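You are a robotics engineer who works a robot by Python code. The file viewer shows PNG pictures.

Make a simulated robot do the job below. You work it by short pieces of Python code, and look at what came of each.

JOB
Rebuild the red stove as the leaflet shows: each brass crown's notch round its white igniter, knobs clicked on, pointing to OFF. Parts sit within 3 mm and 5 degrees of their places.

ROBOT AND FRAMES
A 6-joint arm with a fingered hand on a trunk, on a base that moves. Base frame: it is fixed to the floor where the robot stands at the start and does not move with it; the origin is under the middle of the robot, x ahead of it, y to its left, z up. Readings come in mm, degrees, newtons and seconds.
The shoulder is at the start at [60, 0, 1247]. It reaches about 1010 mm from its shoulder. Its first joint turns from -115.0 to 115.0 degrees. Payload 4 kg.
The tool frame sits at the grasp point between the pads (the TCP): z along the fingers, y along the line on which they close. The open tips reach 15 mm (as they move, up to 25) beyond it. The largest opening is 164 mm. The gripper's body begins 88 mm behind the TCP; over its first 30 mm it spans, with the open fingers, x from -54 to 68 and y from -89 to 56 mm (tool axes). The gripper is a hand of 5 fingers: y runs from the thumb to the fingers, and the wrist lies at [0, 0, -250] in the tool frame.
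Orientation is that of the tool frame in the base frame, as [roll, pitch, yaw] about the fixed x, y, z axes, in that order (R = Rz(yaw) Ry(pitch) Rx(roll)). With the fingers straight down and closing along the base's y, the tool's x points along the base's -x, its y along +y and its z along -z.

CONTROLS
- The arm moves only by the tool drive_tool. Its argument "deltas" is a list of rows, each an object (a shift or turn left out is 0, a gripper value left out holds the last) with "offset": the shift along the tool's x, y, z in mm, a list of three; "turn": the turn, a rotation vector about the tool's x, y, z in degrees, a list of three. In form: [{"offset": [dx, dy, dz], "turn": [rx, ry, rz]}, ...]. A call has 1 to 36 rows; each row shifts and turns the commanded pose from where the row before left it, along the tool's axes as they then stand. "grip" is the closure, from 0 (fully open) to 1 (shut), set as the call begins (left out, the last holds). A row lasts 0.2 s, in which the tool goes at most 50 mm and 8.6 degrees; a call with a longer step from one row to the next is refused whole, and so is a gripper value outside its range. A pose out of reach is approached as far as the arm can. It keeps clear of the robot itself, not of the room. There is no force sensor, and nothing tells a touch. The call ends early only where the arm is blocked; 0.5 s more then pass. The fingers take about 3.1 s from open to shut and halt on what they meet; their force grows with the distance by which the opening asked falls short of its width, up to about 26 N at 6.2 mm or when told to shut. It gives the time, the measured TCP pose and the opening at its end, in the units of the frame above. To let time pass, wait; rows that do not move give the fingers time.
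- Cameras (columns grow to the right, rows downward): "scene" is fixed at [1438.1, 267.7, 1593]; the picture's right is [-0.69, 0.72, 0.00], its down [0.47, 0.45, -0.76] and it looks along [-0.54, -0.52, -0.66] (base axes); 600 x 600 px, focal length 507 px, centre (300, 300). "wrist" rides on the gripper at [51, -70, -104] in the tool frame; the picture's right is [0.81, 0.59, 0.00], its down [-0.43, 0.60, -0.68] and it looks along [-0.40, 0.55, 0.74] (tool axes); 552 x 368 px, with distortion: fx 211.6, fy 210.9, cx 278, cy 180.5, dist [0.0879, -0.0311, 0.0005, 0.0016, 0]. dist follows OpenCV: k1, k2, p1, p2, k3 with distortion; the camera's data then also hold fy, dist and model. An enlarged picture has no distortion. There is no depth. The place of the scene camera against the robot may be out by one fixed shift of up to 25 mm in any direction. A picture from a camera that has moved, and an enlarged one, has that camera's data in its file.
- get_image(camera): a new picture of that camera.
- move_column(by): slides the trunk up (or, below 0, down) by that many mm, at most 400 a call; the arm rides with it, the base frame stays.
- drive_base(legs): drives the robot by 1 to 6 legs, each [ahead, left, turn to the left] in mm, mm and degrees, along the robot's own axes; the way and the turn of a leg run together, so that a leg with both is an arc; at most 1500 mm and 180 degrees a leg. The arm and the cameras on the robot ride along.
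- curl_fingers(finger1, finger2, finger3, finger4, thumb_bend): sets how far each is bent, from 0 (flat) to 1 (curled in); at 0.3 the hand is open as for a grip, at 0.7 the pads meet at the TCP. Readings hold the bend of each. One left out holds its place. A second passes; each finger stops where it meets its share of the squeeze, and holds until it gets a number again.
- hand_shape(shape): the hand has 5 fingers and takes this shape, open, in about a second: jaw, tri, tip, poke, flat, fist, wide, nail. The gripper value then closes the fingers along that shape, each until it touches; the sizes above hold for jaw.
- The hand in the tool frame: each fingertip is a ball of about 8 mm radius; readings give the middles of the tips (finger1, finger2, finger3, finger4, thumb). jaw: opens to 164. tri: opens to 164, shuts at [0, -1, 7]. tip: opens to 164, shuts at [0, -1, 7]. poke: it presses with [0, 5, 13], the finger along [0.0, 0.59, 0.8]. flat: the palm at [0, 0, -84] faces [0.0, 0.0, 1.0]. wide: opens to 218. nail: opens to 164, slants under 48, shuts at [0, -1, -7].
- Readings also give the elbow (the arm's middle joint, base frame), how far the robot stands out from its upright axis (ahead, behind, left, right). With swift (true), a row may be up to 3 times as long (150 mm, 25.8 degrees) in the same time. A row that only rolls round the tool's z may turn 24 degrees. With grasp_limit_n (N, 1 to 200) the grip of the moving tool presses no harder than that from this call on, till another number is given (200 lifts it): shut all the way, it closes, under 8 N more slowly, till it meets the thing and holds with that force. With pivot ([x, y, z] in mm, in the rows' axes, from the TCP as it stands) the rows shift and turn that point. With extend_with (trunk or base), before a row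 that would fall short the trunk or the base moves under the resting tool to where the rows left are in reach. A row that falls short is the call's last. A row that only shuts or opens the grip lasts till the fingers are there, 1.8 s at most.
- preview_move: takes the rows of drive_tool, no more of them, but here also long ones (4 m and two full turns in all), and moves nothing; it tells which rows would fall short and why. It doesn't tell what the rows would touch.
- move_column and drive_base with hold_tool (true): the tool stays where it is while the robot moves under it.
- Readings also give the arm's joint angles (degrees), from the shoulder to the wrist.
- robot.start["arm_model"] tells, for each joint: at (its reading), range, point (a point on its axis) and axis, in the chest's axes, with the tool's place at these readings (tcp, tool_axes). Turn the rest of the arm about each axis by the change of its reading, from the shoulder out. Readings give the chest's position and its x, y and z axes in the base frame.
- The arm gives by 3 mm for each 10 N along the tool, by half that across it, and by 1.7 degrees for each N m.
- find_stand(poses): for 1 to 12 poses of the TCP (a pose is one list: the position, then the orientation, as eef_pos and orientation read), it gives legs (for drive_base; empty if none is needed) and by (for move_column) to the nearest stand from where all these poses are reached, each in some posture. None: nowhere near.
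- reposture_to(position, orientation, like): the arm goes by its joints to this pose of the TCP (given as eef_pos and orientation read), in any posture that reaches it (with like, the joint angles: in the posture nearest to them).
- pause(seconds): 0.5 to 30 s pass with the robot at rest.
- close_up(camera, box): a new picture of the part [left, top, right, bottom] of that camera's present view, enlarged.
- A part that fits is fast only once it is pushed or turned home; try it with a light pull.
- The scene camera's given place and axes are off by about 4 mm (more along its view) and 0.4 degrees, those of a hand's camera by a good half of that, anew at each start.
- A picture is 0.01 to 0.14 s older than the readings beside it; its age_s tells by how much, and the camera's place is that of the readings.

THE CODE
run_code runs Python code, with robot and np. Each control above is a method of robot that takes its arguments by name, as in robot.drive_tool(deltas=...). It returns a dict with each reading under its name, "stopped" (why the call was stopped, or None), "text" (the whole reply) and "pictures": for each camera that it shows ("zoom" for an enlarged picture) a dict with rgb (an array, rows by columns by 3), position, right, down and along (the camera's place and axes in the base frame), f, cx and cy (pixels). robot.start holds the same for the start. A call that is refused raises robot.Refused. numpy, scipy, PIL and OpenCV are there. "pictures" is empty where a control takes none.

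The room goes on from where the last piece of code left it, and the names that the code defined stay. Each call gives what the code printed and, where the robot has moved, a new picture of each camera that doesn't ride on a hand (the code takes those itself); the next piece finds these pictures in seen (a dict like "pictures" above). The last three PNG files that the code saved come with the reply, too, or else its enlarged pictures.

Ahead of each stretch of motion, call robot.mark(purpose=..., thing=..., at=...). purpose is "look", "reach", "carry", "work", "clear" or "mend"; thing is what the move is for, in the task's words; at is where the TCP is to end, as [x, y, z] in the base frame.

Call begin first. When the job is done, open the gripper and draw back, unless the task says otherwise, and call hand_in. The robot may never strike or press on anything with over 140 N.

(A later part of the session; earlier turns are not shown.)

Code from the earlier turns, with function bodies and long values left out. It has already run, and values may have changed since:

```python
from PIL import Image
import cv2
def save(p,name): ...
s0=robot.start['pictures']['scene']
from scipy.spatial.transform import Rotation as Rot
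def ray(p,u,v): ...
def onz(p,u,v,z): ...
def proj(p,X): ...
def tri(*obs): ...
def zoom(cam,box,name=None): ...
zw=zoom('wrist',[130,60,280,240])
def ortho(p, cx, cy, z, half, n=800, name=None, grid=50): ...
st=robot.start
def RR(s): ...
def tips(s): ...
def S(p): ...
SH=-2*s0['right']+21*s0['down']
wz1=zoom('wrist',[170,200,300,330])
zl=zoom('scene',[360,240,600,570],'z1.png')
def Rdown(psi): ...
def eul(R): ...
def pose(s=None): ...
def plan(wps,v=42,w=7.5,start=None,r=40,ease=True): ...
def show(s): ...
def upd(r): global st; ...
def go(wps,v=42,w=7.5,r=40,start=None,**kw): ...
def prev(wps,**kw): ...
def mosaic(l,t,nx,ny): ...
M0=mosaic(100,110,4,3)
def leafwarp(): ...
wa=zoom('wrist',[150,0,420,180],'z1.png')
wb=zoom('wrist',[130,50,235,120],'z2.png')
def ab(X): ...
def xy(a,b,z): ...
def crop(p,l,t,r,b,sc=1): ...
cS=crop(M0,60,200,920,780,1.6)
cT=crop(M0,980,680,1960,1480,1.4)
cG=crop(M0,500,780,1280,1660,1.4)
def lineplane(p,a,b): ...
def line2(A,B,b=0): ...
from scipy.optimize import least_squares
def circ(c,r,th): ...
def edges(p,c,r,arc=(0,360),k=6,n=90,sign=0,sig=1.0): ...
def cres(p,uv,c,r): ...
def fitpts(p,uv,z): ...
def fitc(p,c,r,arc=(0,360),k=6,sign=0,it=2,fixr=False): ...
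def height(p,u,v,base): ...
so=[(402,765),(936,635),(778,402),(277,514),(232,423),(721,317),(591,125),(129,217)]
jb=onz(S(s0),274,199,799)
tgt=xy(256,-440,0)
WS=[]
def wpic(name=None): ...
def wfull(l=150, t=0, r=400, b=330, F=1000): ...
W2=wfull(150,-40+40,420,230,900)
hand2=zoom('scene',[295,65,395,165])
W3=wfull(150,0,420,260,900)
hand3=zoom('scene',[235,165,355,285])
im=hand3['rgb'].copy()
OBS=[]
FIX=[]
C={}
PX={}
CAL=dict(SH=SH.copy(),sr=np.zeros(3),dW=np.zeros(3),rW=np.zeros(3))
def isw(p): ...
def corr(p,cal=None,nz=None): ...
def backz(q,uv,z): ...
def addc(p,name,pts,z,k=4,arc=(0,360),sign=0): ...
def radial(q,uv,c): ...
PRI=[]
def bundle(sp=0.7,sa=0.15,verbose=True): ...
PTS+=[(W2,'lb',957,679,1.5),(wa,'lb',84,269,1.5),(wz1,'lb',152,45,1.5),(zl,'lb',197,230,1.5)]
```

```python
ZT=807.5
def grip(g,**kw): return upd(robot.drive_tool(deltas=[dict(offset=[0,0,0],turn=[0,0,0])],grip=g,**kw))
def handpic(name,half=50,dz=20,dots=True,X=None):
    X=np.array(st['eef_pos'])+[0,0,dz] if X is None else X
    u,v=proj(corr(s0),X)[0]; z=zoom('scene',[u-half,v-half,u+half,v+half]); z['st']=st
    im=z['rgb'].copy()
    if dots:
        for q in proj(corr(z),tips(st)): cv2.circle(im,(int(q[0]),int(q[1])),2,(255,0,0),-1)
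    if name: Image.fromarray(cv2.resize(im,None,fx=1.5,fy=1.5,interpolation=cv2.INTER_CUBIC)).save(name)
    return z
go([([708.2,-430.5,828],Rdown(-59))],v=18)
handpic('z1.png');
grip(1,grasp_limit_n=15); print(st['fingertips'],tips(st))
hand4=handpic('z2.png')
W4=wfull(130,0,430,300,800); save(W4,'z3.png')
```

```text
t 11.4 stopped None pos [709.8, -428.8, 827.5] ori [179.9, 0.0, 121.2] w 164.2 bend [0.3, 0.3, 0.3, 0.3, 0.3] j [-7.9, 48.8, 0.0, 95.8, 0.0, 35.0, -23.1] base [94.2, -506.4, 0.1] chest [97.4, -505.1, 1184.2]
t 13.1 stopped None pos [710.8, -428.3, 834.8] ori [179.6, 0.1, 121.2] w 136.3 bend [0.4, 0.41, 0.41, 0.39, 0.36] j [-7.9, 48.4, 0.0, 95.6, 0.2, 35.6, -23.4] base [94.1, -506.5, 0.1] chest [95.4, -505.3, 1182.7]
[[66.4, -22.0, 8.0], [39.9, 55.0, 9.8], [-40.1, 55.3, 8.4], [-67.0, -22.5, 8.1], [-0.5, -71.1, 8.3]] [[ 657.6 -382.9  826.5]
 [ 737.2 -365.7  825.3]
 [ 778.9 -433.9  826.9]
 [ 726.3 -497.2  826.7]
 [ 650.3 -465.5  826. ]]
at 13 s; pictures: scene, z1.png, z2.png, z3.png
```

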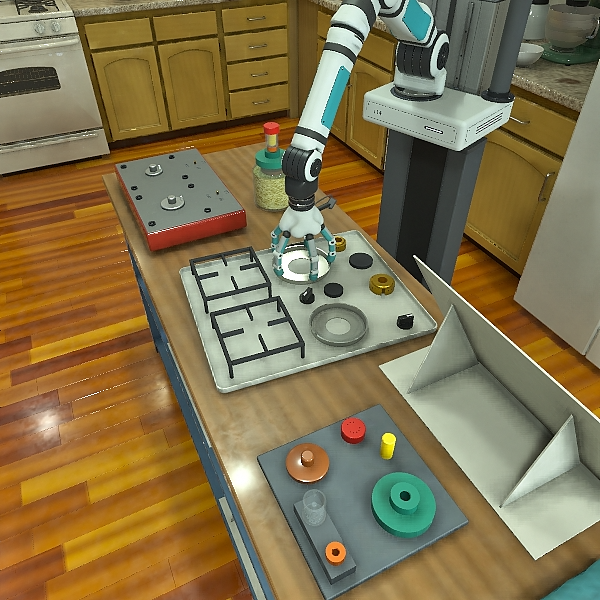

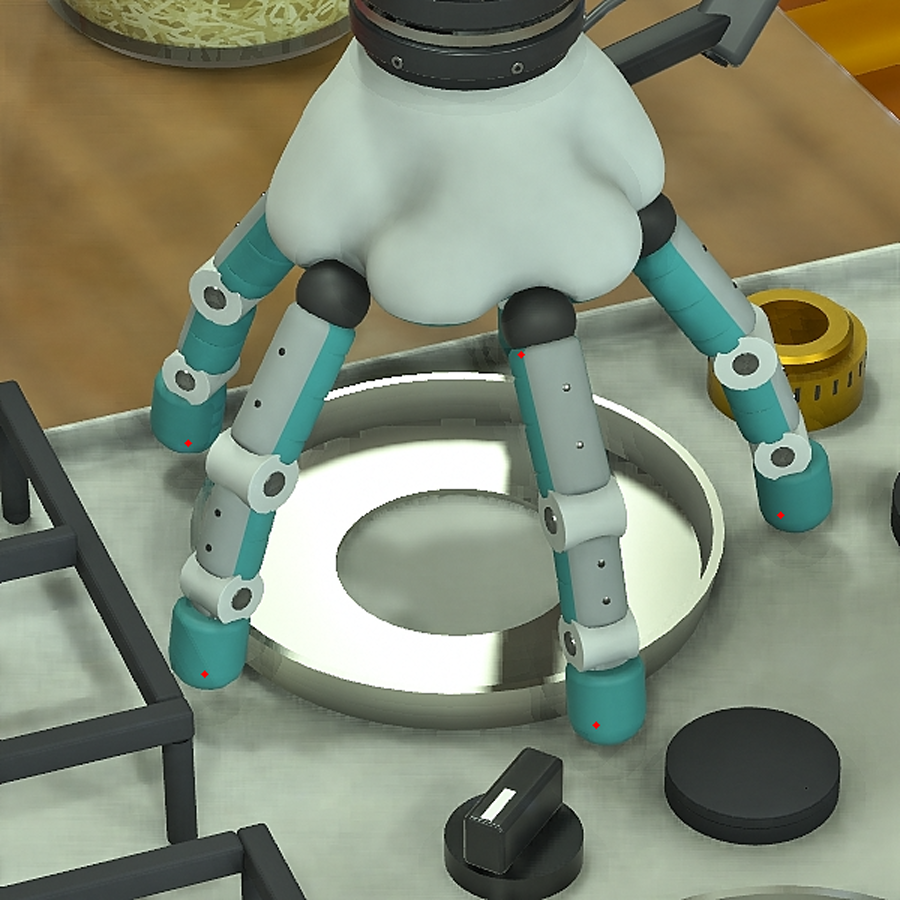

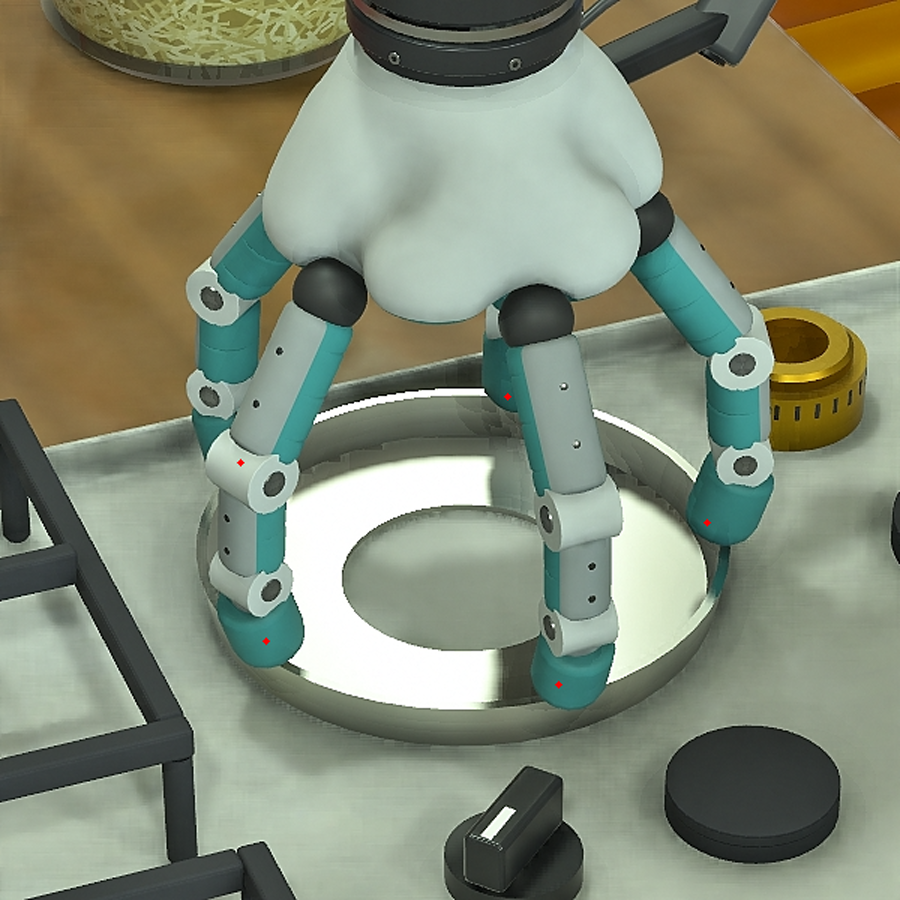

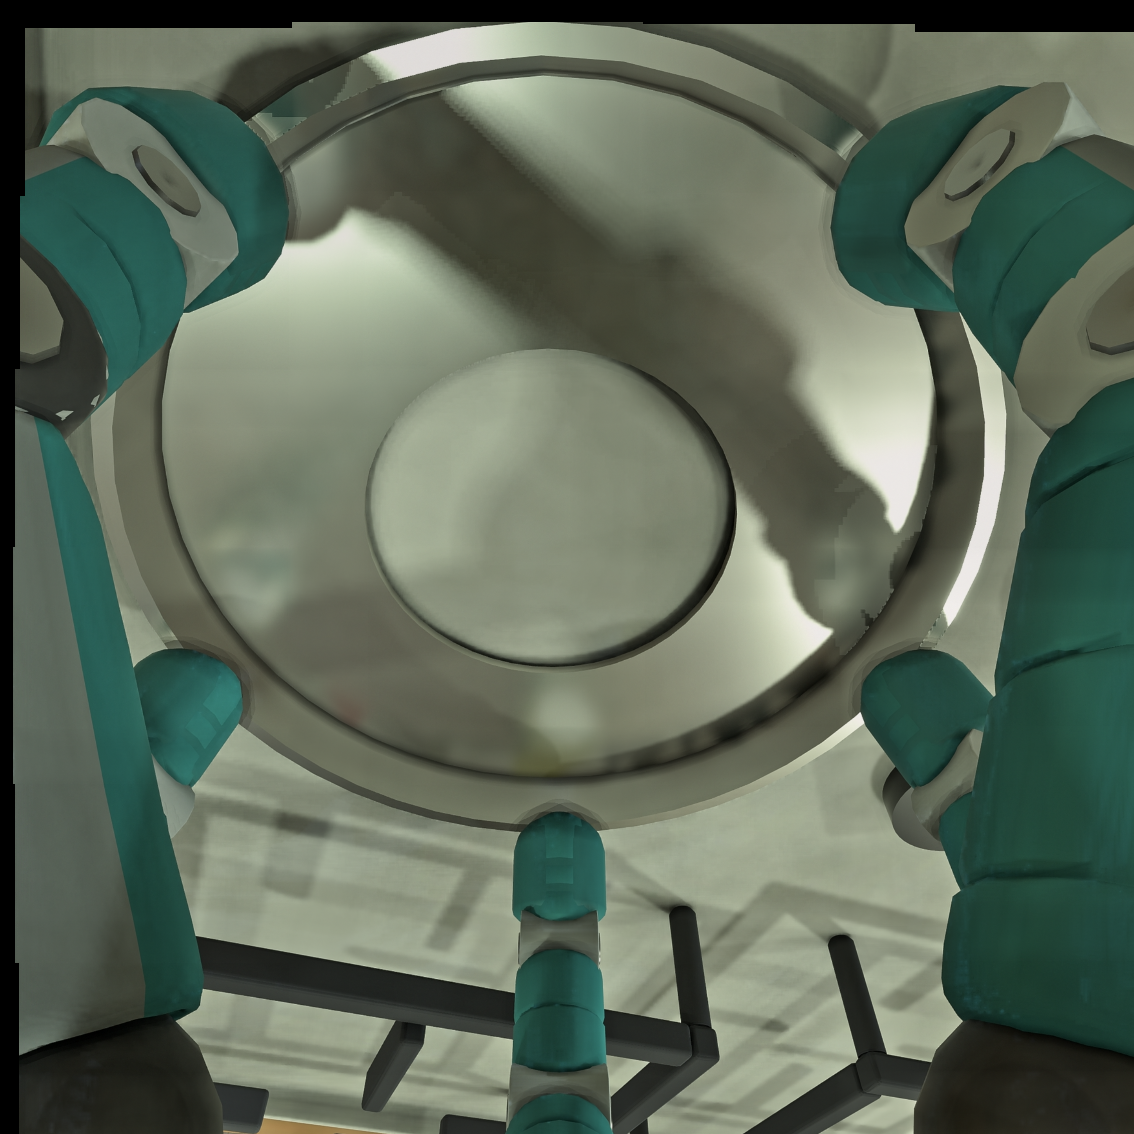

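```python
PRI.append(lambda cc,pp:(cc['rimA'][2]-819.3)/0.8)
addc(W4,'holeA_b',[(366,508),(550,349),(736,508),(552,667)],807,k=3)
bundle(sp=1.0,sa=0.2,verbose=False)
robot.mark(purpose='mend',thing='large drip bowl',at=[709,-429,820])
upd(robot.drive_tool(deltas=[dict(offset=[0,0,-5]),dict(offset=[0,0,-3]),dict(offset=[0,0,0]),dict(offset=[0,0,0])],grip=0))
print(st['fingertips'])
```

```text
holeA_b [ 708.1 -430.1  807. ] 34.17 81 0.48
{'SH': array([  5.44,   0.9 , -14.87]), 'sr': array([-0.06,  0.12,  0.44]), 'dW': array([ 0.01, -0.75,  2.58]), 'rW': array([-0.  ,  0.18, -0.07])} sd [5.   4.55 4.38 0.17 0.16 0.17 1.43 1.31 1.46 0.13 0.15 0.14]
holeA [ 708.21 -430.45  807.54   33.86] [1.76 1.65 0.84 0.15]
holeB [ 808.82 -222.92  808.22   26.94] [2.14 2.01 1.01 0.14]
crL [ 634.04 -234.95  827.69   11.62] [1.84 1.79 0.94 0.09]
crS [ 578.45 -420.75  827.41   11.62] [1.61 1.55 0.83 0.08]
capL [ 588.83 -333.67  813.49   29.93] [1.69 1.63 0.91 0.24]
capS [ 724.54 -308.51  813.79   22.95] [1.87 1.77 0.92 0.2 ]
rimA [ 708.57 -430.44  819.8    74.  ] [1.78 1.66 0.8  0.35]
holeA_b [ 661.47 -425.52  878.84   14.76] [1.43 1.76 0.9  0.37]
k2 [ 795.94 -333.08  829.01] [2.01 1.85 0.93]
k1 [ 692.98 -118.23  827.84] [2.35 2.25 1.95]
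lb [838.93 -90.47 803.02] [2.61 2.49 1.58]
t 14.2 stopped None pos [710.8, -428.4, 836.2] ori [179.8, 0.1, 121.1] w 163.8 bend [0.29, 0.3, 0.3, 0.29, 0.3] j [-8.0, 47.9, 0.0, 96.1, 0.0, 35.7, -23.1] base [94.2, -506.4, 0.1] chest [97.5, -505.7, 1184.2]
[[87.4, -28.0, 5.5], [53.5, 73.1, 7.3], [-52.7, 73.4, 7.0], [-86.3, -28.4, 6.6], [-0.4, -91.0, 6.4]]
at 14 s; pictures: scene
```

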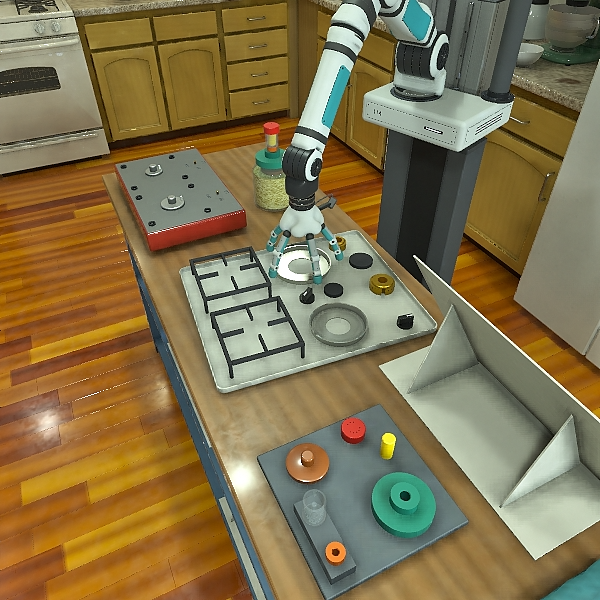

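```python
PRI.append(lambda cc,pp:(cc['holeA_b'][2:]-cc['holeA'][2:])/0.1)
C['holeA_b']=C['holeA'].copy()
W5=wfull(130,0,430,300,800)
q=corr(W5); addc(W5,'holeA_b',proj(q,circ(C['holeA'][:3],33.9,np.radians([0,90,180,270]))),807.5,k=12)
bundle(sp=1.0,sa=0.2,verbose=False)
CMD=[np.array([710.6,-428.5,836.2]),Rdown(-58.9)]
def mv(wps,v=42,w=7.5,r=40,**kw):
    rows=plan(wps,v,w,start=(CMD[0],CMD[1]),r=r)
    res=robot.drive_tool(deltas=rows,**kw)
    CMD[0]=np.array(wps[-1][0],float)
    for a,b in wps:
        if b is not None: CMD[1]=b
    upd(res); print('  read-cmd',np.array(res['eef_pos'])-CMD[0],Rot.from_matrix(RR(res)@CMD[1].T).as_rotvec(degrees=True)); return res
def rel(d,**kw): return mv([(CMD[0]+np.array(d,float),None)],**kw)
c=C['holeA_b']
mv([([c[0],c[1],820.5],None)],v=8)
grip(1,grasp_limit_n=12); print(st['fingertips'],tips(st))
handpic('z2.png');
```

```text
holeA_b [ 706.2 -429.   807.5] 33.49 76 1.11
{'SH': array([  5.8 ,   0.51, -14.55]), 'sr': array([-0.07,  0.14,  0.45]), 'dW': array([ 0.21, -0.42,  2.2 ]), 'rW': array([ 0.03,  0.13, -0.12])} sd [4.96 4.48 4.3  0.17 0.16 0.17 1.44 1.25 1.3  0.13 0.14 0.14]
holeA [ 708.13 -430.64  807.43   33.85] [1.72 1.66 0.81 0.15]
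holeB [ 808.75 -223.16  808.03   26.95] [2.12 1.99 0.98 0.13]
crL [ 633.96 -235.06  827.57   11.62] [1.8  1.77 0.92 0.09]
crS [ 578.34 -420.87  827.31   11.63] [1.56 1.56 0.81 0.08]
capL [ 588.73 -333.77  813.38   29.94] [1.64 1.63 0.88 0.23]
capS [ 724.46 -308.7   813.66   22.96] [1.84 1.76 0.89 0.19]
rimA [ 708.47 -430.63  819.68   74.02] [1.74 1.67 0.77 0.34]
holeA_b [ 707.05 -429.64  807.42   33.82] [1.69 1.67 0.81 0.18]
k2 [ 795.85 -333.31  828.87] [1.99 1.84 0.9 ]
k1 [ 692.97 -118.33  827.76] [2.32 2.21 1.94]
lb [838.89 -90.77 802.85] [2.59 2.45 1.56]
t 15.4 stopped None pos [707.5, -429.8, 819.9] ori [179.8, 0.2, 121.1] w 163.5 bend [0.3, 0.3, 0.3, 0.29, 0.3] j [-7.8, 49.5, 0.0, 96.0, 0.0, 34.1, -23.2] base [94.2, -506.4, 0.1] chest [97.5, -505.7, 1184.3]
  read-cmd [ 0.5 -0.2 -0.6] [-0.1 -0.3  0. ]
t 16.9 stopped None pos [705.0, -430.1, 820.0] ori [179.8, 0.1, 121.1] w 143.2 bend [0.36, 0.36, 0.35, 0.35, 0.35] j [-7.9, 49.4, 0.0, 96.2, 0.0, 34.0, -23.2] base [94.2, -506.4, 0.1] chest [97.5, -505.7, 1184.3]
[[73.0, -23.7, 6.7], [46.7, 62.3, 6.4], [-46.0, 64.3, 7.4], [-75.3, -24.8, 7.1], [-0.6, -77.9, 7.2]] [[ 647.  -379.8  813.1]
 [ 734.2 -357.9  813.7]
 [ 783.8 -436.3  812.9]
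 [ 722.7 -507.4  812.9]
 [ 638.6 -470.8  812.5]]
at 17 s; pictures: scene, z2.png
```

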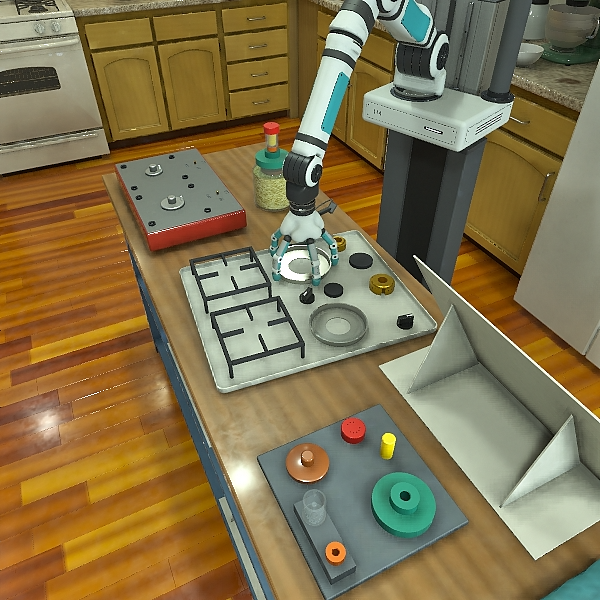

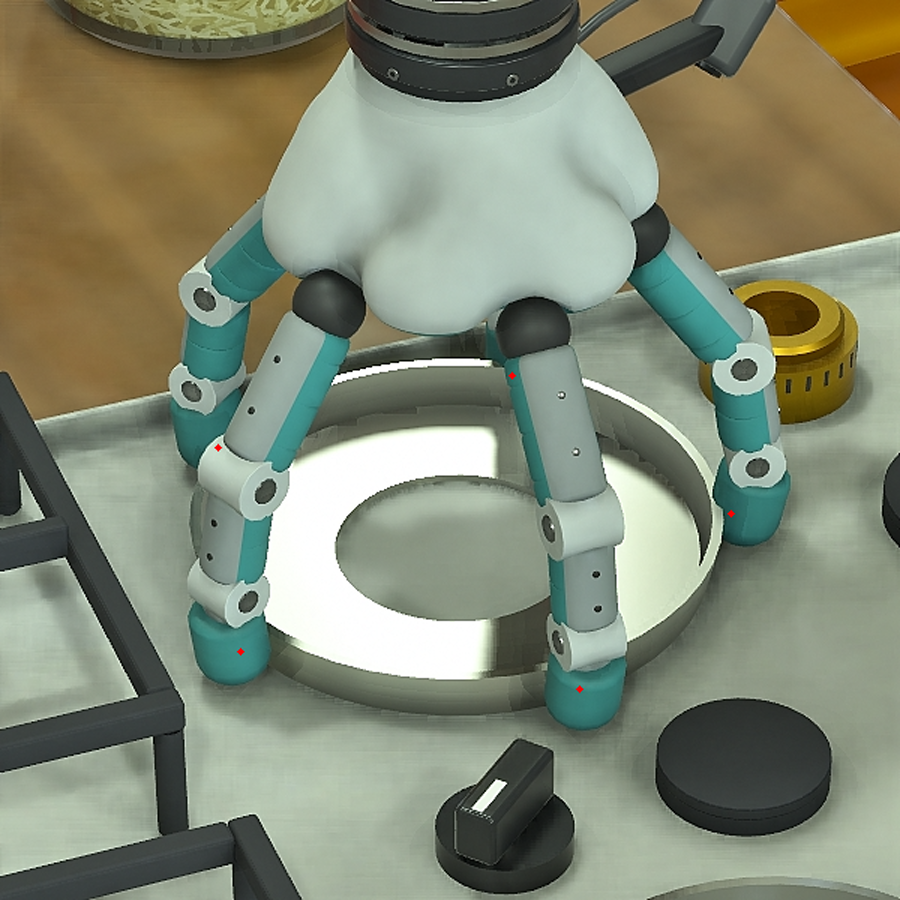

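```python
Sv=corr(cS)
for z in (860,865,870):
    so3=np.array([onz(Sv,*uv,z+6) for uv in so]); print(z,so3[:4].mean(0),so3[4:].mean(0),np.mean([np.linalg.norm(so3[i]-so3[j]) for i,j in[(0,1),(1,2),(2,3),(3,0),(4,5),(5,6),(6,7),(7,4)]]))
G=corr(cG)
ga=np.array([onz(G,*uv,804.7+4) for uv in[(199,606),(730,474),(575,175),(82,284)]]); gb=np.array([onz(G,*uv,804.7+4) for uv in[(407,1148),(1003,980),(803,595),(255,735)]])
for g in (ga,gb): print(g.mean(0),np.mean([np.linalg.norm(g[i]-g[(i+1)%4]) for i in range(4)]))
so3=np.array([onz(Sv,*uv,871) for uv in so]); BL=so3[:4].mean(0); BS=so3[4:].mean(0)
robot.mark(purpose='carry',thing='large drip bowl',at=[BL[0],BL[1],882])
wps=[([707,-430,935],None),([BL[0],BL[1],935],Rdown(-56))]
prev(wps,start=CMD)
```

```text
860 [ 796.8 -832.3  866. ] [  722.8 -1030.8   866. ] 151.06429416546723
865 [ 801.4 -824.6  871. ] [  727.8 -1021.7   871. ] 150.00412308506776
870 [ 805.9 -816.9  876. ] [  732.9 -1012.6   876. ] 148.94395200466835
[ 877.8 -501.8  808.7] 149.9265594709217
[ 963.8 -316.9  808.7] 149.8058969940511
every row is in reach
fingertips at the last pose, as now bent (base frame): [[739.0, -777.0, 928.0], [826.0, -752.0, 928.0], [879.0, -827.0, 928.0], [821.0, -901.0, 928.0], [735.0, -868.0, 928.0]]
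at 17 s; pictures: scene
```

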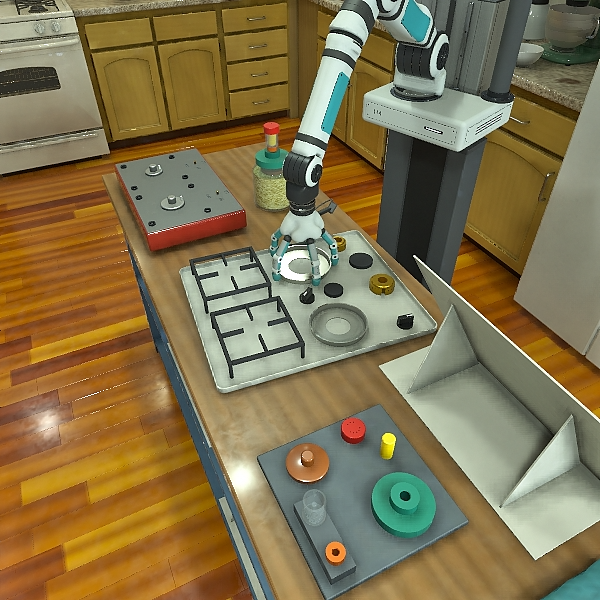

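```python
mv(wps,v=36,r=60); print(st['fingertips'])
W6=wfull(130,0,430,300,800); save(W6,'z1.png')
hand6=handpic('z2.png',dz=-15)
```

```text
t 21.2 stopped None pos [801.1, -825.7, 934.4] ori [-179.9, 0.1, 123.8] w 141.4 bend [0.37, 0.36, 0.35, 0.36, 0.36] j [26.2, 62.5, 0.0, 50.8, -0.2, 66.5, -60.0] base [94.2, -506.4, 0.1] chest [97.0, -508.1, 1183.4]
  read-cmd [-0.3 -1.1 -0.6] [-0.1  0.  -0.2]
[[72.4, -23.4, 8.1], [44.7, 62.4, 7.6], [-46.8, 63.7, 7.1], [-75.3, -24.8, 7.1], [-0.6, -77.9, 7.2]]
at 21 s; pictures: scene, z1.png, z2.png
```

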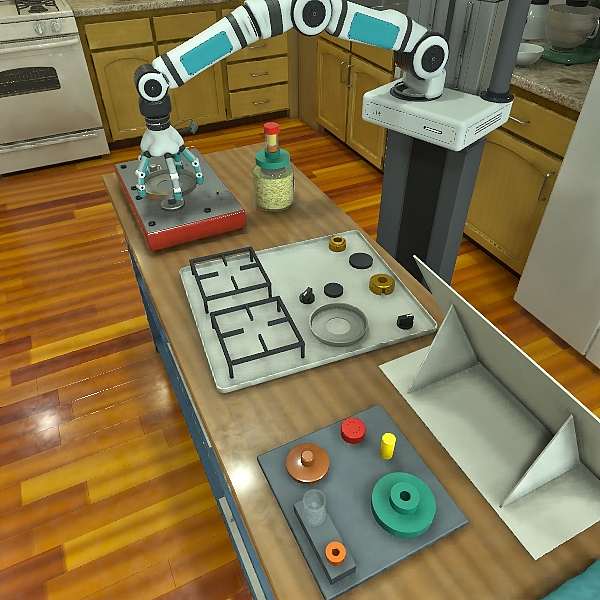

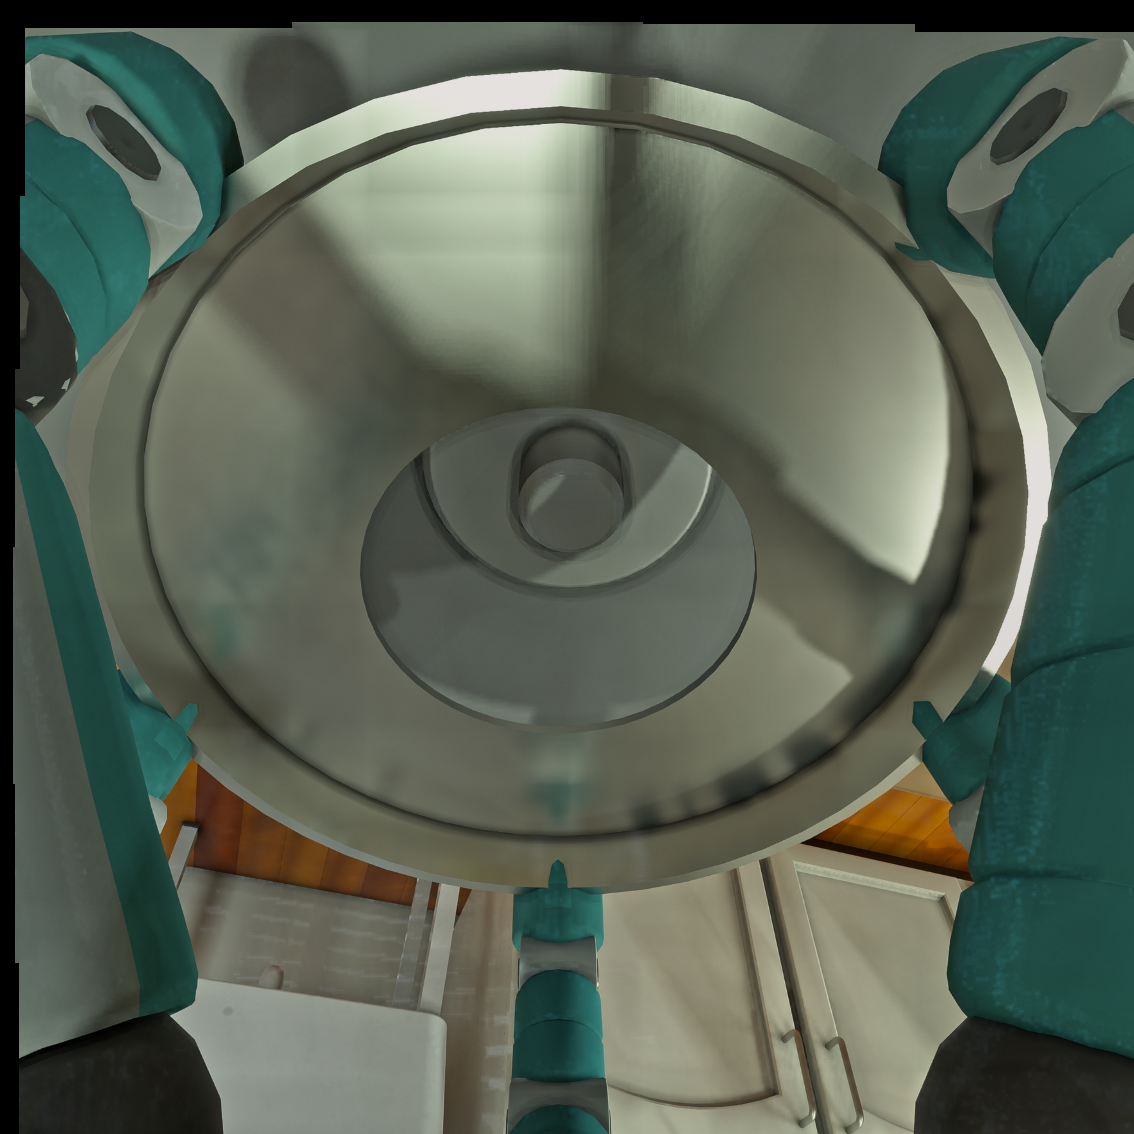

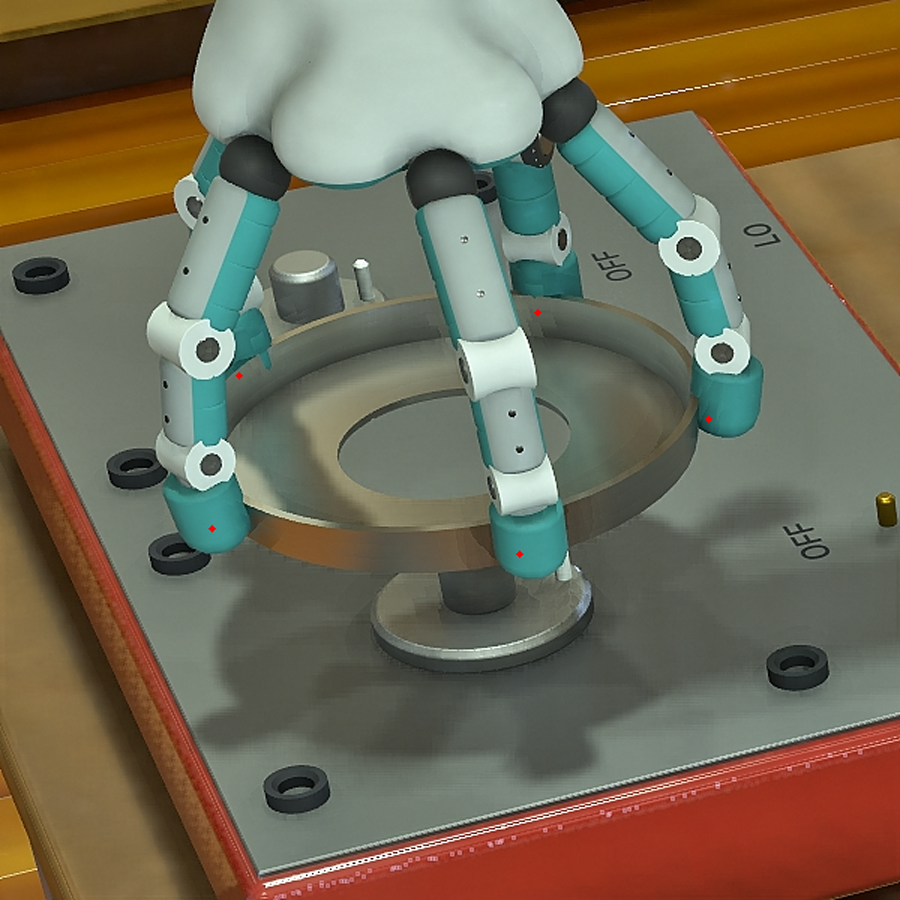

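```python
def view(p,X,half,sc,circs=(),pts=(),name=None):
    q=corr(p); u,v=proj(q,X)[0]; l,t=max(0,int(u-half)),max(0,int(v-half))
    c=crop(q,l,t,l+2*half,t+2*half,sc); im=c['rgb'].copy()
    for cc in circs:
        for a in proj(c,circ(cc[:3],cc[3],np.linspace(0,2*np.pi,73)[:-1])): cv2.circle(im,(int(a[0]),int(a[1])),1,(255,0,255),-1)
    for P in pts:
        a=proj(c,P)[0]; cv2.circle(im,(int(a[0]),int(a[1])),2,(255,0,0),-1)
    if name: Image.fromarray(im).save(name)
    raw=crop(p,l,t,l+2*half,t+2*half,sc)
    return raw,im
def gam(im,g=0.6): return (255*(im/255.)**g).astype(np.uint8)
bLs,im=view(M0,[BL[0],BL[1],875],100,5); Image.fromarray(im).save('z1.png')
bLw,im=view(W6,[BL[0],BL[1],885],220,2.3); Image.fromarray(gam(im,.7)).save('z2.png')
```

```text
at 21 s; pictures: z1.png, z2.png
```

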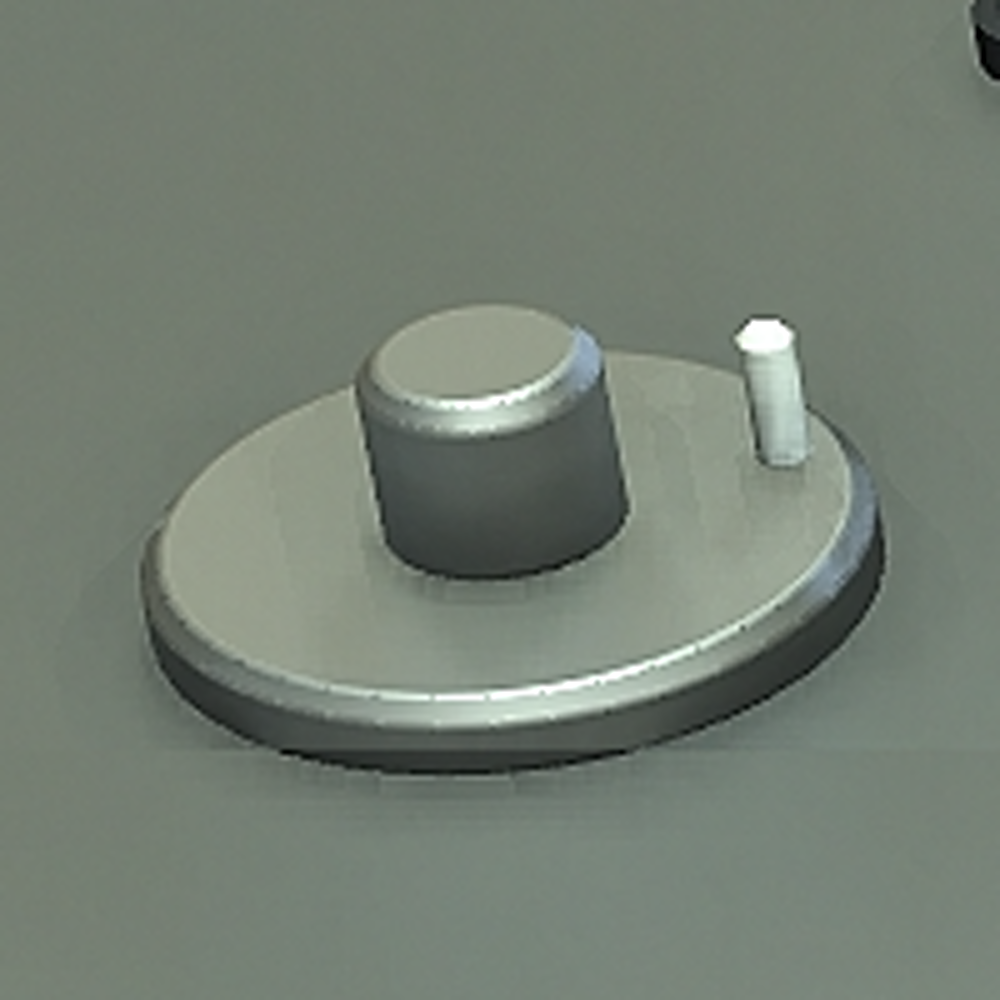

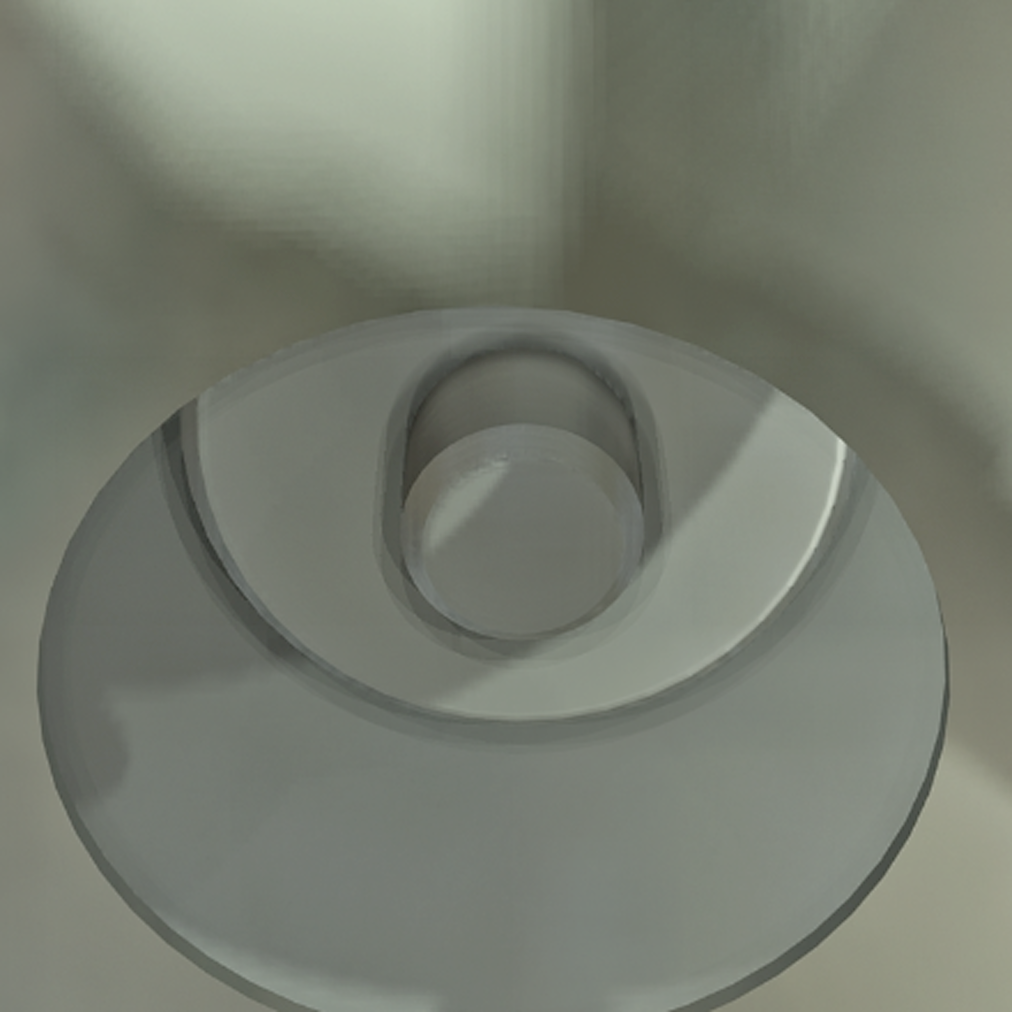

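```python
def up(parent,c,uv):
    uv=np.atleast_2d(np.array(uv,float)); return np.stack([(uv[:,0]-c['cx'])/c['f']*parent['f']+parent['cx'],(uv[:,1]-c['cy'])/c['f']*parent['f']+parent['cy']],1)
def arcof(q,c,uv):
    P=np.array([onz(q,u,v,c[2]) for u,v in uv]); a=np.degrees(np.unwrap(np.arctan2(P[:,1]-c[1],P[:,0]-c[0]))); return (a.min(),a.max())
def adda(parent,cr,name,pts,z,k=2.5,sign=0,full=False):
    uv=up(parent,cr,pts) if cr is not None else np.array(pts,float); q=corr(parent); c,r=fitpts(q,uv,z)
    addc(parent,name,uv,z,k=k,arc=(0,360) if full else arcof(q,c,uv),sign=sign)
adda(M0,bLs,'postL',[(358,395),(400,428),(470,437),(560,415),(603,365)],889,k=1.5)
adda(W6,bLw,'postL',[(402,520),(440,455),(522,423),(605,455),(643,525)],889)
adda(M0,bLs,'discL',[(150,622),(300,716),(450,730),(700,680),(876,530)],870,k=1.5)
adda(W6,bLw,'discL',[(186,440),(300,650),(520,720),(760,630),(848,455)],870)
adda(M0,bLs,'discLb',[(152,655),(300,757),(450,773),(700,725),(885,570)],865,k=1.5)
adda(W6,None,'hA6',[(360,565),(557,407),(757,567),(557,733)],921,k=3,full=True)
adda(hand6,None,'hA6',np.array([(338,455),(380,490),(440,499),(485,494)])/1.5,921,k=2)
adda(W6,None,'rA6',[(200,765),(380,865),(480,888),(640,886),(900,770)],933,k=3)
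adda(hand6,None,'rA6',np.array([(262,512),(330,528),(400,532),(480,525)])/1.5,933,k=2)
PRI.append(lambda cc,pp:np.r_[(cc['hA6'][3]-cc['holeA'][3])/0.1,(cc['rA6'][3]-cc['rimA'][3])/0.1,(cc['hA6'][:2]-cc['rA6'][:2])/0.5,(cc['postL'][:2]-cc['discL'][:2])/0.1,(cc['discLb'][[0,1,3]]-cc['discL'][[0,1,3]])/0.1])
C['rA6'][3]=74
bundle(sp=1.0,sa=0.2)
```

```text
postL [ 802.  -823.8  889. ] 10.9 87 0.27
postL [ 802.2 -823.4  889. ] 10.98 90 0.01
discL [ 800.2 -826.7  870. ] 32.92 87 0.15
discL [ 803.4 -823.9  870. ] 32.83 90 0.45
discLb [ 800.2 -826.6  865. ] 32.95 90 0.08
hA6 [ 801.7 -825.9  921. ] 34.92 88 0.21
hA6 [ 796.2 -830.6  921. ] 34.49 90 0.1
rA6 [ 804.3 -828.   933. ] 73.38 75 0.47
rA6 [ 796.4 -830.5  933. ] 74.53 90 0.03
  holeA s 0.34;  holeB s 0.18;  crL s 0.13;  crS s 0.13;  capL s 0.15;  capS s 0.23;  rimA s 0.35;  crS w 0.09;  crL w 0.1;  holeA w 0.28;  holeB w 0.12;  capL w 0.1;  capS w 0.05;  holeA w 0.87;  rimA w 0.34;  crL w 0.24;  holeA_b w 0.61;  holeA_b w 1.3;  postL s 0.4;  postL w 0.33;  discL s 0.19;  discL w 0.69;  discLb s 0.24;  hA6 w 0.43;  hA6 s 0.25;  rA6 w 1.28;  rA6 s 0.35;  k2 [0.2 0.1];  k2 [-0.5  0.3];  k2 [ 0.  -0.2];  k1 [-0. -0.];  k1 [ 0. -0.];  lb [-0.4 -0.1];  lb [0.4 0. ];  lb [0.2 0.2];  lb [ 0.2 -0.4];
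{'SH': array([  6.45,  -0.58, -17.58]), 'sr': array([0.03, 0.23, 0.35]), 'dW': array([-0.13, -0.46,  2.45]), 'rW': array([ 0.11,  0.18, -0.06])} sd [4.39 3.72 3.75 0.16 0.16 0.12 1.43 1.24 1.29 0.12 0.13 0.13]
nz [ 0.3   0.1  -0.15  0.01  0.05  0.06]
nz [-0.35 -0.45 -1.49 -0.12  0.03  0.  ]
nz [-0.23  0.25 -0.04  0.07  0.07  0.08]
nz [-0.15 -0.01  0.33 -0.01 -0.09 -0.  ]
nz [ 0.15  0.01  0.62 -0.31 -0.02  0.  ]
nz [ 0.25 -0.17 -0.12  0.32  0.3  -0.02]
nz [-0.    0.02 -0.01  0.01  0.    0.01]
nz [ 0.02  0.15 -0.02  0.04  0.    0.05]
nz [-0.02  0.1   0.05  0.04 -0.01  0.04]
holeA [ 707.56 -430.54  807.2    33.82] [1.62 1.62 0.8  0.11]
holeB [ 808.12 -223.24  807.75   26.93] [1.94 1.89 0.96 0.11]
crL [ 633.46 -235.25  827.6    11.62] [1.74 1.73 0.89 0.08]
crS [ 577.89 -420.87  827.38   11.62] [1.55 1.54 0.81 0.08]
capL [ 588.2  -333.86  813.52   29.9 ] [1.62 1.61 0.87 0.22]
capS [ 723.85 -308.73  813.51   22.92] [1.73 1.72 0.88 0.18]
rimA [ 707.76 -430.51  819.72   73.73] [1.63 1.63 0.77 0.26]
holeA_b [ 706.97 -429.84  807.2    33.79] [1.68 1.66 0.81 0.15]
postL [ 801.54 -822.98  888.38   10.99] [1.77 1.77 1.26 0.13]
discL [ 801.53 -823.09  870.94   32.5 ] [1.77 1.78 1.26 0.15]
discLb [ 801.53 -823.09  865.88   32.52] [1.77 1.79 1.27 0.17]
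hA6 [ 799.12 -825.5   922.99   33.95] [1.75 1.76 1.25 0.14]
rA6 [ 799.34 -826.89  934.14   73.67] [1.81 1.81 1.27 0.28]
k2 [ 795.27 -333.3   828.49] [1.81 1.79 0.89]
k1 [ 692.31 -118.7   827.58] [2.27 2.1  1.88]
lb [838.19 -90.93 802.5 ] [2.42 2.3  1.54]
at 21 s; pictures: none, as the robot has not moved
```

```python
mv([(CMD[0]+[2.3,2.8,-20],None),(CMD[0]+[2.3,2.8,-44],None)],v=16)
W7=wfull(130,0,430,300,800); 
b7,im=view(W7,[801.5,-823,875],240,2.2); Image.fromarray(gam(im,.7)).save('z1.png')
hand7=handpic('z2.png',dz=-10,half=40,dots=False)
```

```text
t 22.4 stopped None pos [802.4, -822.1, 892.2] ori [-179.9, 0.1, 123.8] w 141.3 bend [0.37, 0.36, 0.35, 0.36, 0.36] j [26.0, 66.4, 0.0, 50.1, -0.2, 63.4, -59.7] base [94.2, -506.4, 0.1] chest [97.1, -508.1, 1183.4]
  read-cmd [-1.3 -0.3  1.2] [-0.1  0.  -0.2]
at 22 s; pictures: scene, z1.png, z2.png
```

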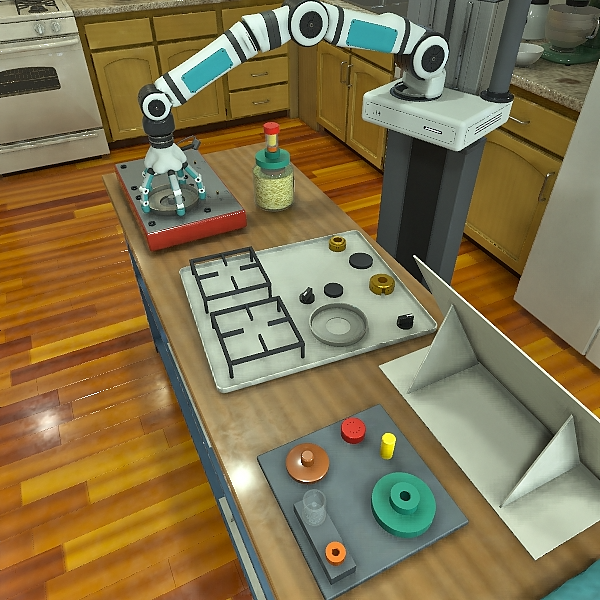

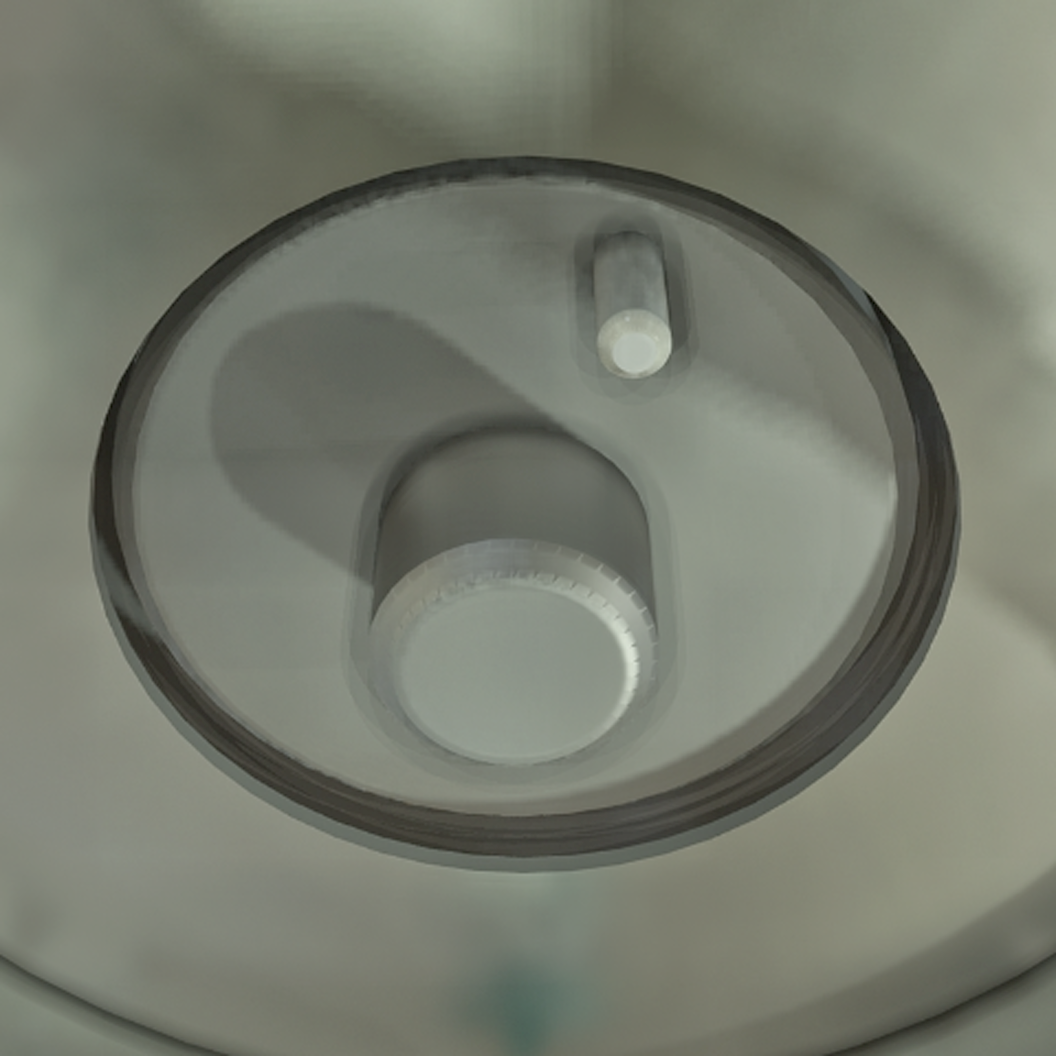

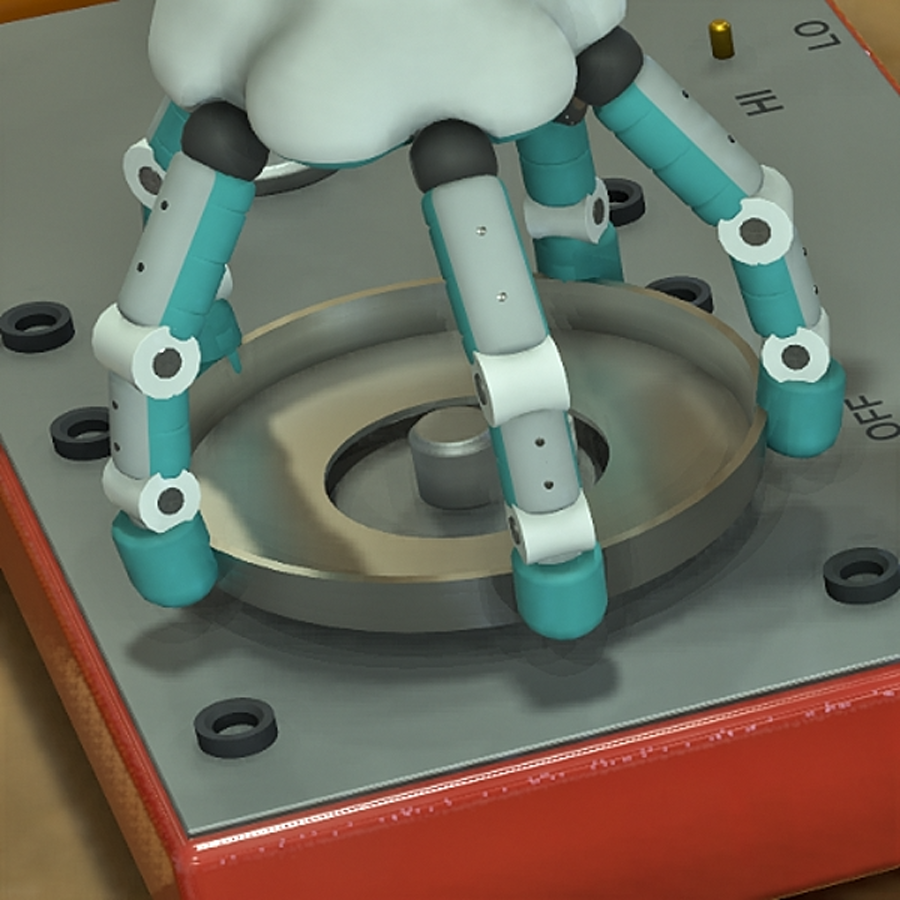

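```python
adda(W7,b7,'postL',[(371,630),(430,563),(513,538),(600,563),(656,635)],888.4)
adda(W7,b7,'hA7',[(88,510),(524,156),(961,510),(524,872)],879,k=2,full=True)
adda(hand7,None,'hA7',np.array([(326,490),(380,528),(450,539),(500,536)])/1.5,879,k=2)
PX['igL']=np.array([777,-814,888.]); 
PTS+=[(W7,'igL',*up(W7,b7,[(634,353)])[0],1),(M0,'igL',*up(M0,bLs,[(764,328)])[0],0.7)]
PRI.append(lambda cc,pp:np.r_[(cc['hA7'][3]-cc['holeA'][3])/0.1])
bundle(sp=1.0,sa=0.2,verbose=False)
```

```text
postL [ 803.9 -824.4  888.4] 10.98 90 0.01
hA7 [ 803.  -823.5  879. ] 34.44 90 0.02
hA7 [ 800.5 -822.2  879. ] 33.82 90 0.05
{'SH': array([  8.22,   0.69, -16.98]), 'sr': array([0.06, 0.22, 0.37]), 'dW': array([-0.08, -0.33,  2.36]), 'rW': array([ 0.12,  0.18, -0.06])} sd [4.28 3.6  3.64 0.15 0.15 0.11 1.42 1.23 1.27 0.12 0.13 0.13]
holeA [ 707.92 -430.83  807.14   33.89] [1.59 1.61 0.8  0.1 ]
holeB [ 808.71 -223.18  807.56   26.98] [1.9  1.87 0.95 0.11]
crL [ 633.75 -235.19  827.44   11.63] [1.73 1.73 0.88 0.08]
crS [ 578.04 -421.09  827.36   11.63] [1.54 1.53 0.81 0.08]
capL [ 588.38 -333.98  813.41   29.94] [1.61 1.61 0.87 0.22]
capS [ 724.27 -308.82  813.37   22.96] [1.71 1.71 0.87 0.18]
rimA [ 708.11 -430.8   819.71   73.85] [1.61 1.62 0.77 0.25]
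holeA_b [ 707.15 -429.81  807.13   33.85] [1.67 1.66 0.8  0.15]
postL [ 802.21 -823.45  888.91   10.93] [1.65 1.63 1.14 0.1 ]
discL [ 802.2  -823.56  871.55   32.56] [1.65 1.64 1.15 0.14]
discLb [ 802.2  -823.57  866.48   32.57] [1.66 1.64 1.16 0.17]
hA6 [ 799.79 -825.95  923.63   33.99] [1.64 1.63 1.15 0.13]
rA6 [ 800.02 -827.37  934.79   73.78] [1.69 1.66 1.17 0.27]
hA7 [ 801.13 -822.51  879.66   33.94] [1.65 1.64 1.14 0.14]
k2 [ 795.82 -333.41  828.41] [1.78 1.78 0.89]
k1 [ 692.57 -118.54  827.18] [2.25 2.08 1.86]
lb [838.82 -90.71 802.24] [2.38 2.27 1.53]
igL [ 777.81 -814.39  887.  ] [1.63 1.62 1.16]
at 22 s; pictures: none, as the robot has not moved
```

```python
mv([(CMD[0]+[1.0,-0.9,-3],None),(CMD[0]+[1.0,-0.9,-10.4],None)],v=5)
handpic('z1.png',dz=-10,half=40,dots=False)
robot.mark(purpose='clear',thing='large drip bowl',at=[CMD[0][0],CMD[0][1],940])
grip(0.04)
b=C['holeB']
robot.mark(purpose='reach',thing='small drip bowl',at=[b[0],b[1],820])
mv([([CMD[0][0],CMD[0][1],950],None),([b[0]-8,b[1]-30,940],Rdown(-25)),([b[0],b[1],870],None)],r=50)
W8=wfull(130,0,430,300,800); save(W8,'z2.png')
pL=handpic('z3.png',half=35,dots=False,X=[802,-823,875])
```

```text
t 23.7 stopped None pos [803.8, -822.5, 882.0] ori [-179.9, 0.0, 123.9] w 141.0 bend [0.37, 0.36, 0.35, 0.36, 0.36] j [26.0, 67.6, 0.0, 49.2, -0.2, 63.0, -59.8] base [94.2, -506.4, 0.1] chest [97.0, -508.0, 1183.4]
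  read-cmd [-0.9  0.2  1.4] [-0.1  0.1 -0.1]
t 25.1 stopped None pos [803.9, -822.5, 881.6] ori [-179.8, 0.0, 123.9] w 158.8 bend [0.32, 0.31, 0.31, 0.32, 0.31] j [26.0, 67.7, 0.0, 49.1, -0.2, 63.0, -59.7] base [94.2, -506.4, 0.1] chest [97.0, -508.1, 1183.4]
t 30.0 stopped None pos [806.7, -222.9, 870.6] ori [179.9, 0.3, 154.7] w 158.9 bend [0.32, 0.31, 0.32, 0.32, 0.31] j [-23.4, 65.9, 0.0, 54.4, -0.1, 59.3, -41.1] base [94.2, -506.4, 0.1] chest [96.5, -504.1, 1183.2]
  read-cmd [-2.   0.3  0.6] [-0.  -0.3 -0.3]
at 30 s; pictures: scene, z1.png, z2.png, z3.png
```

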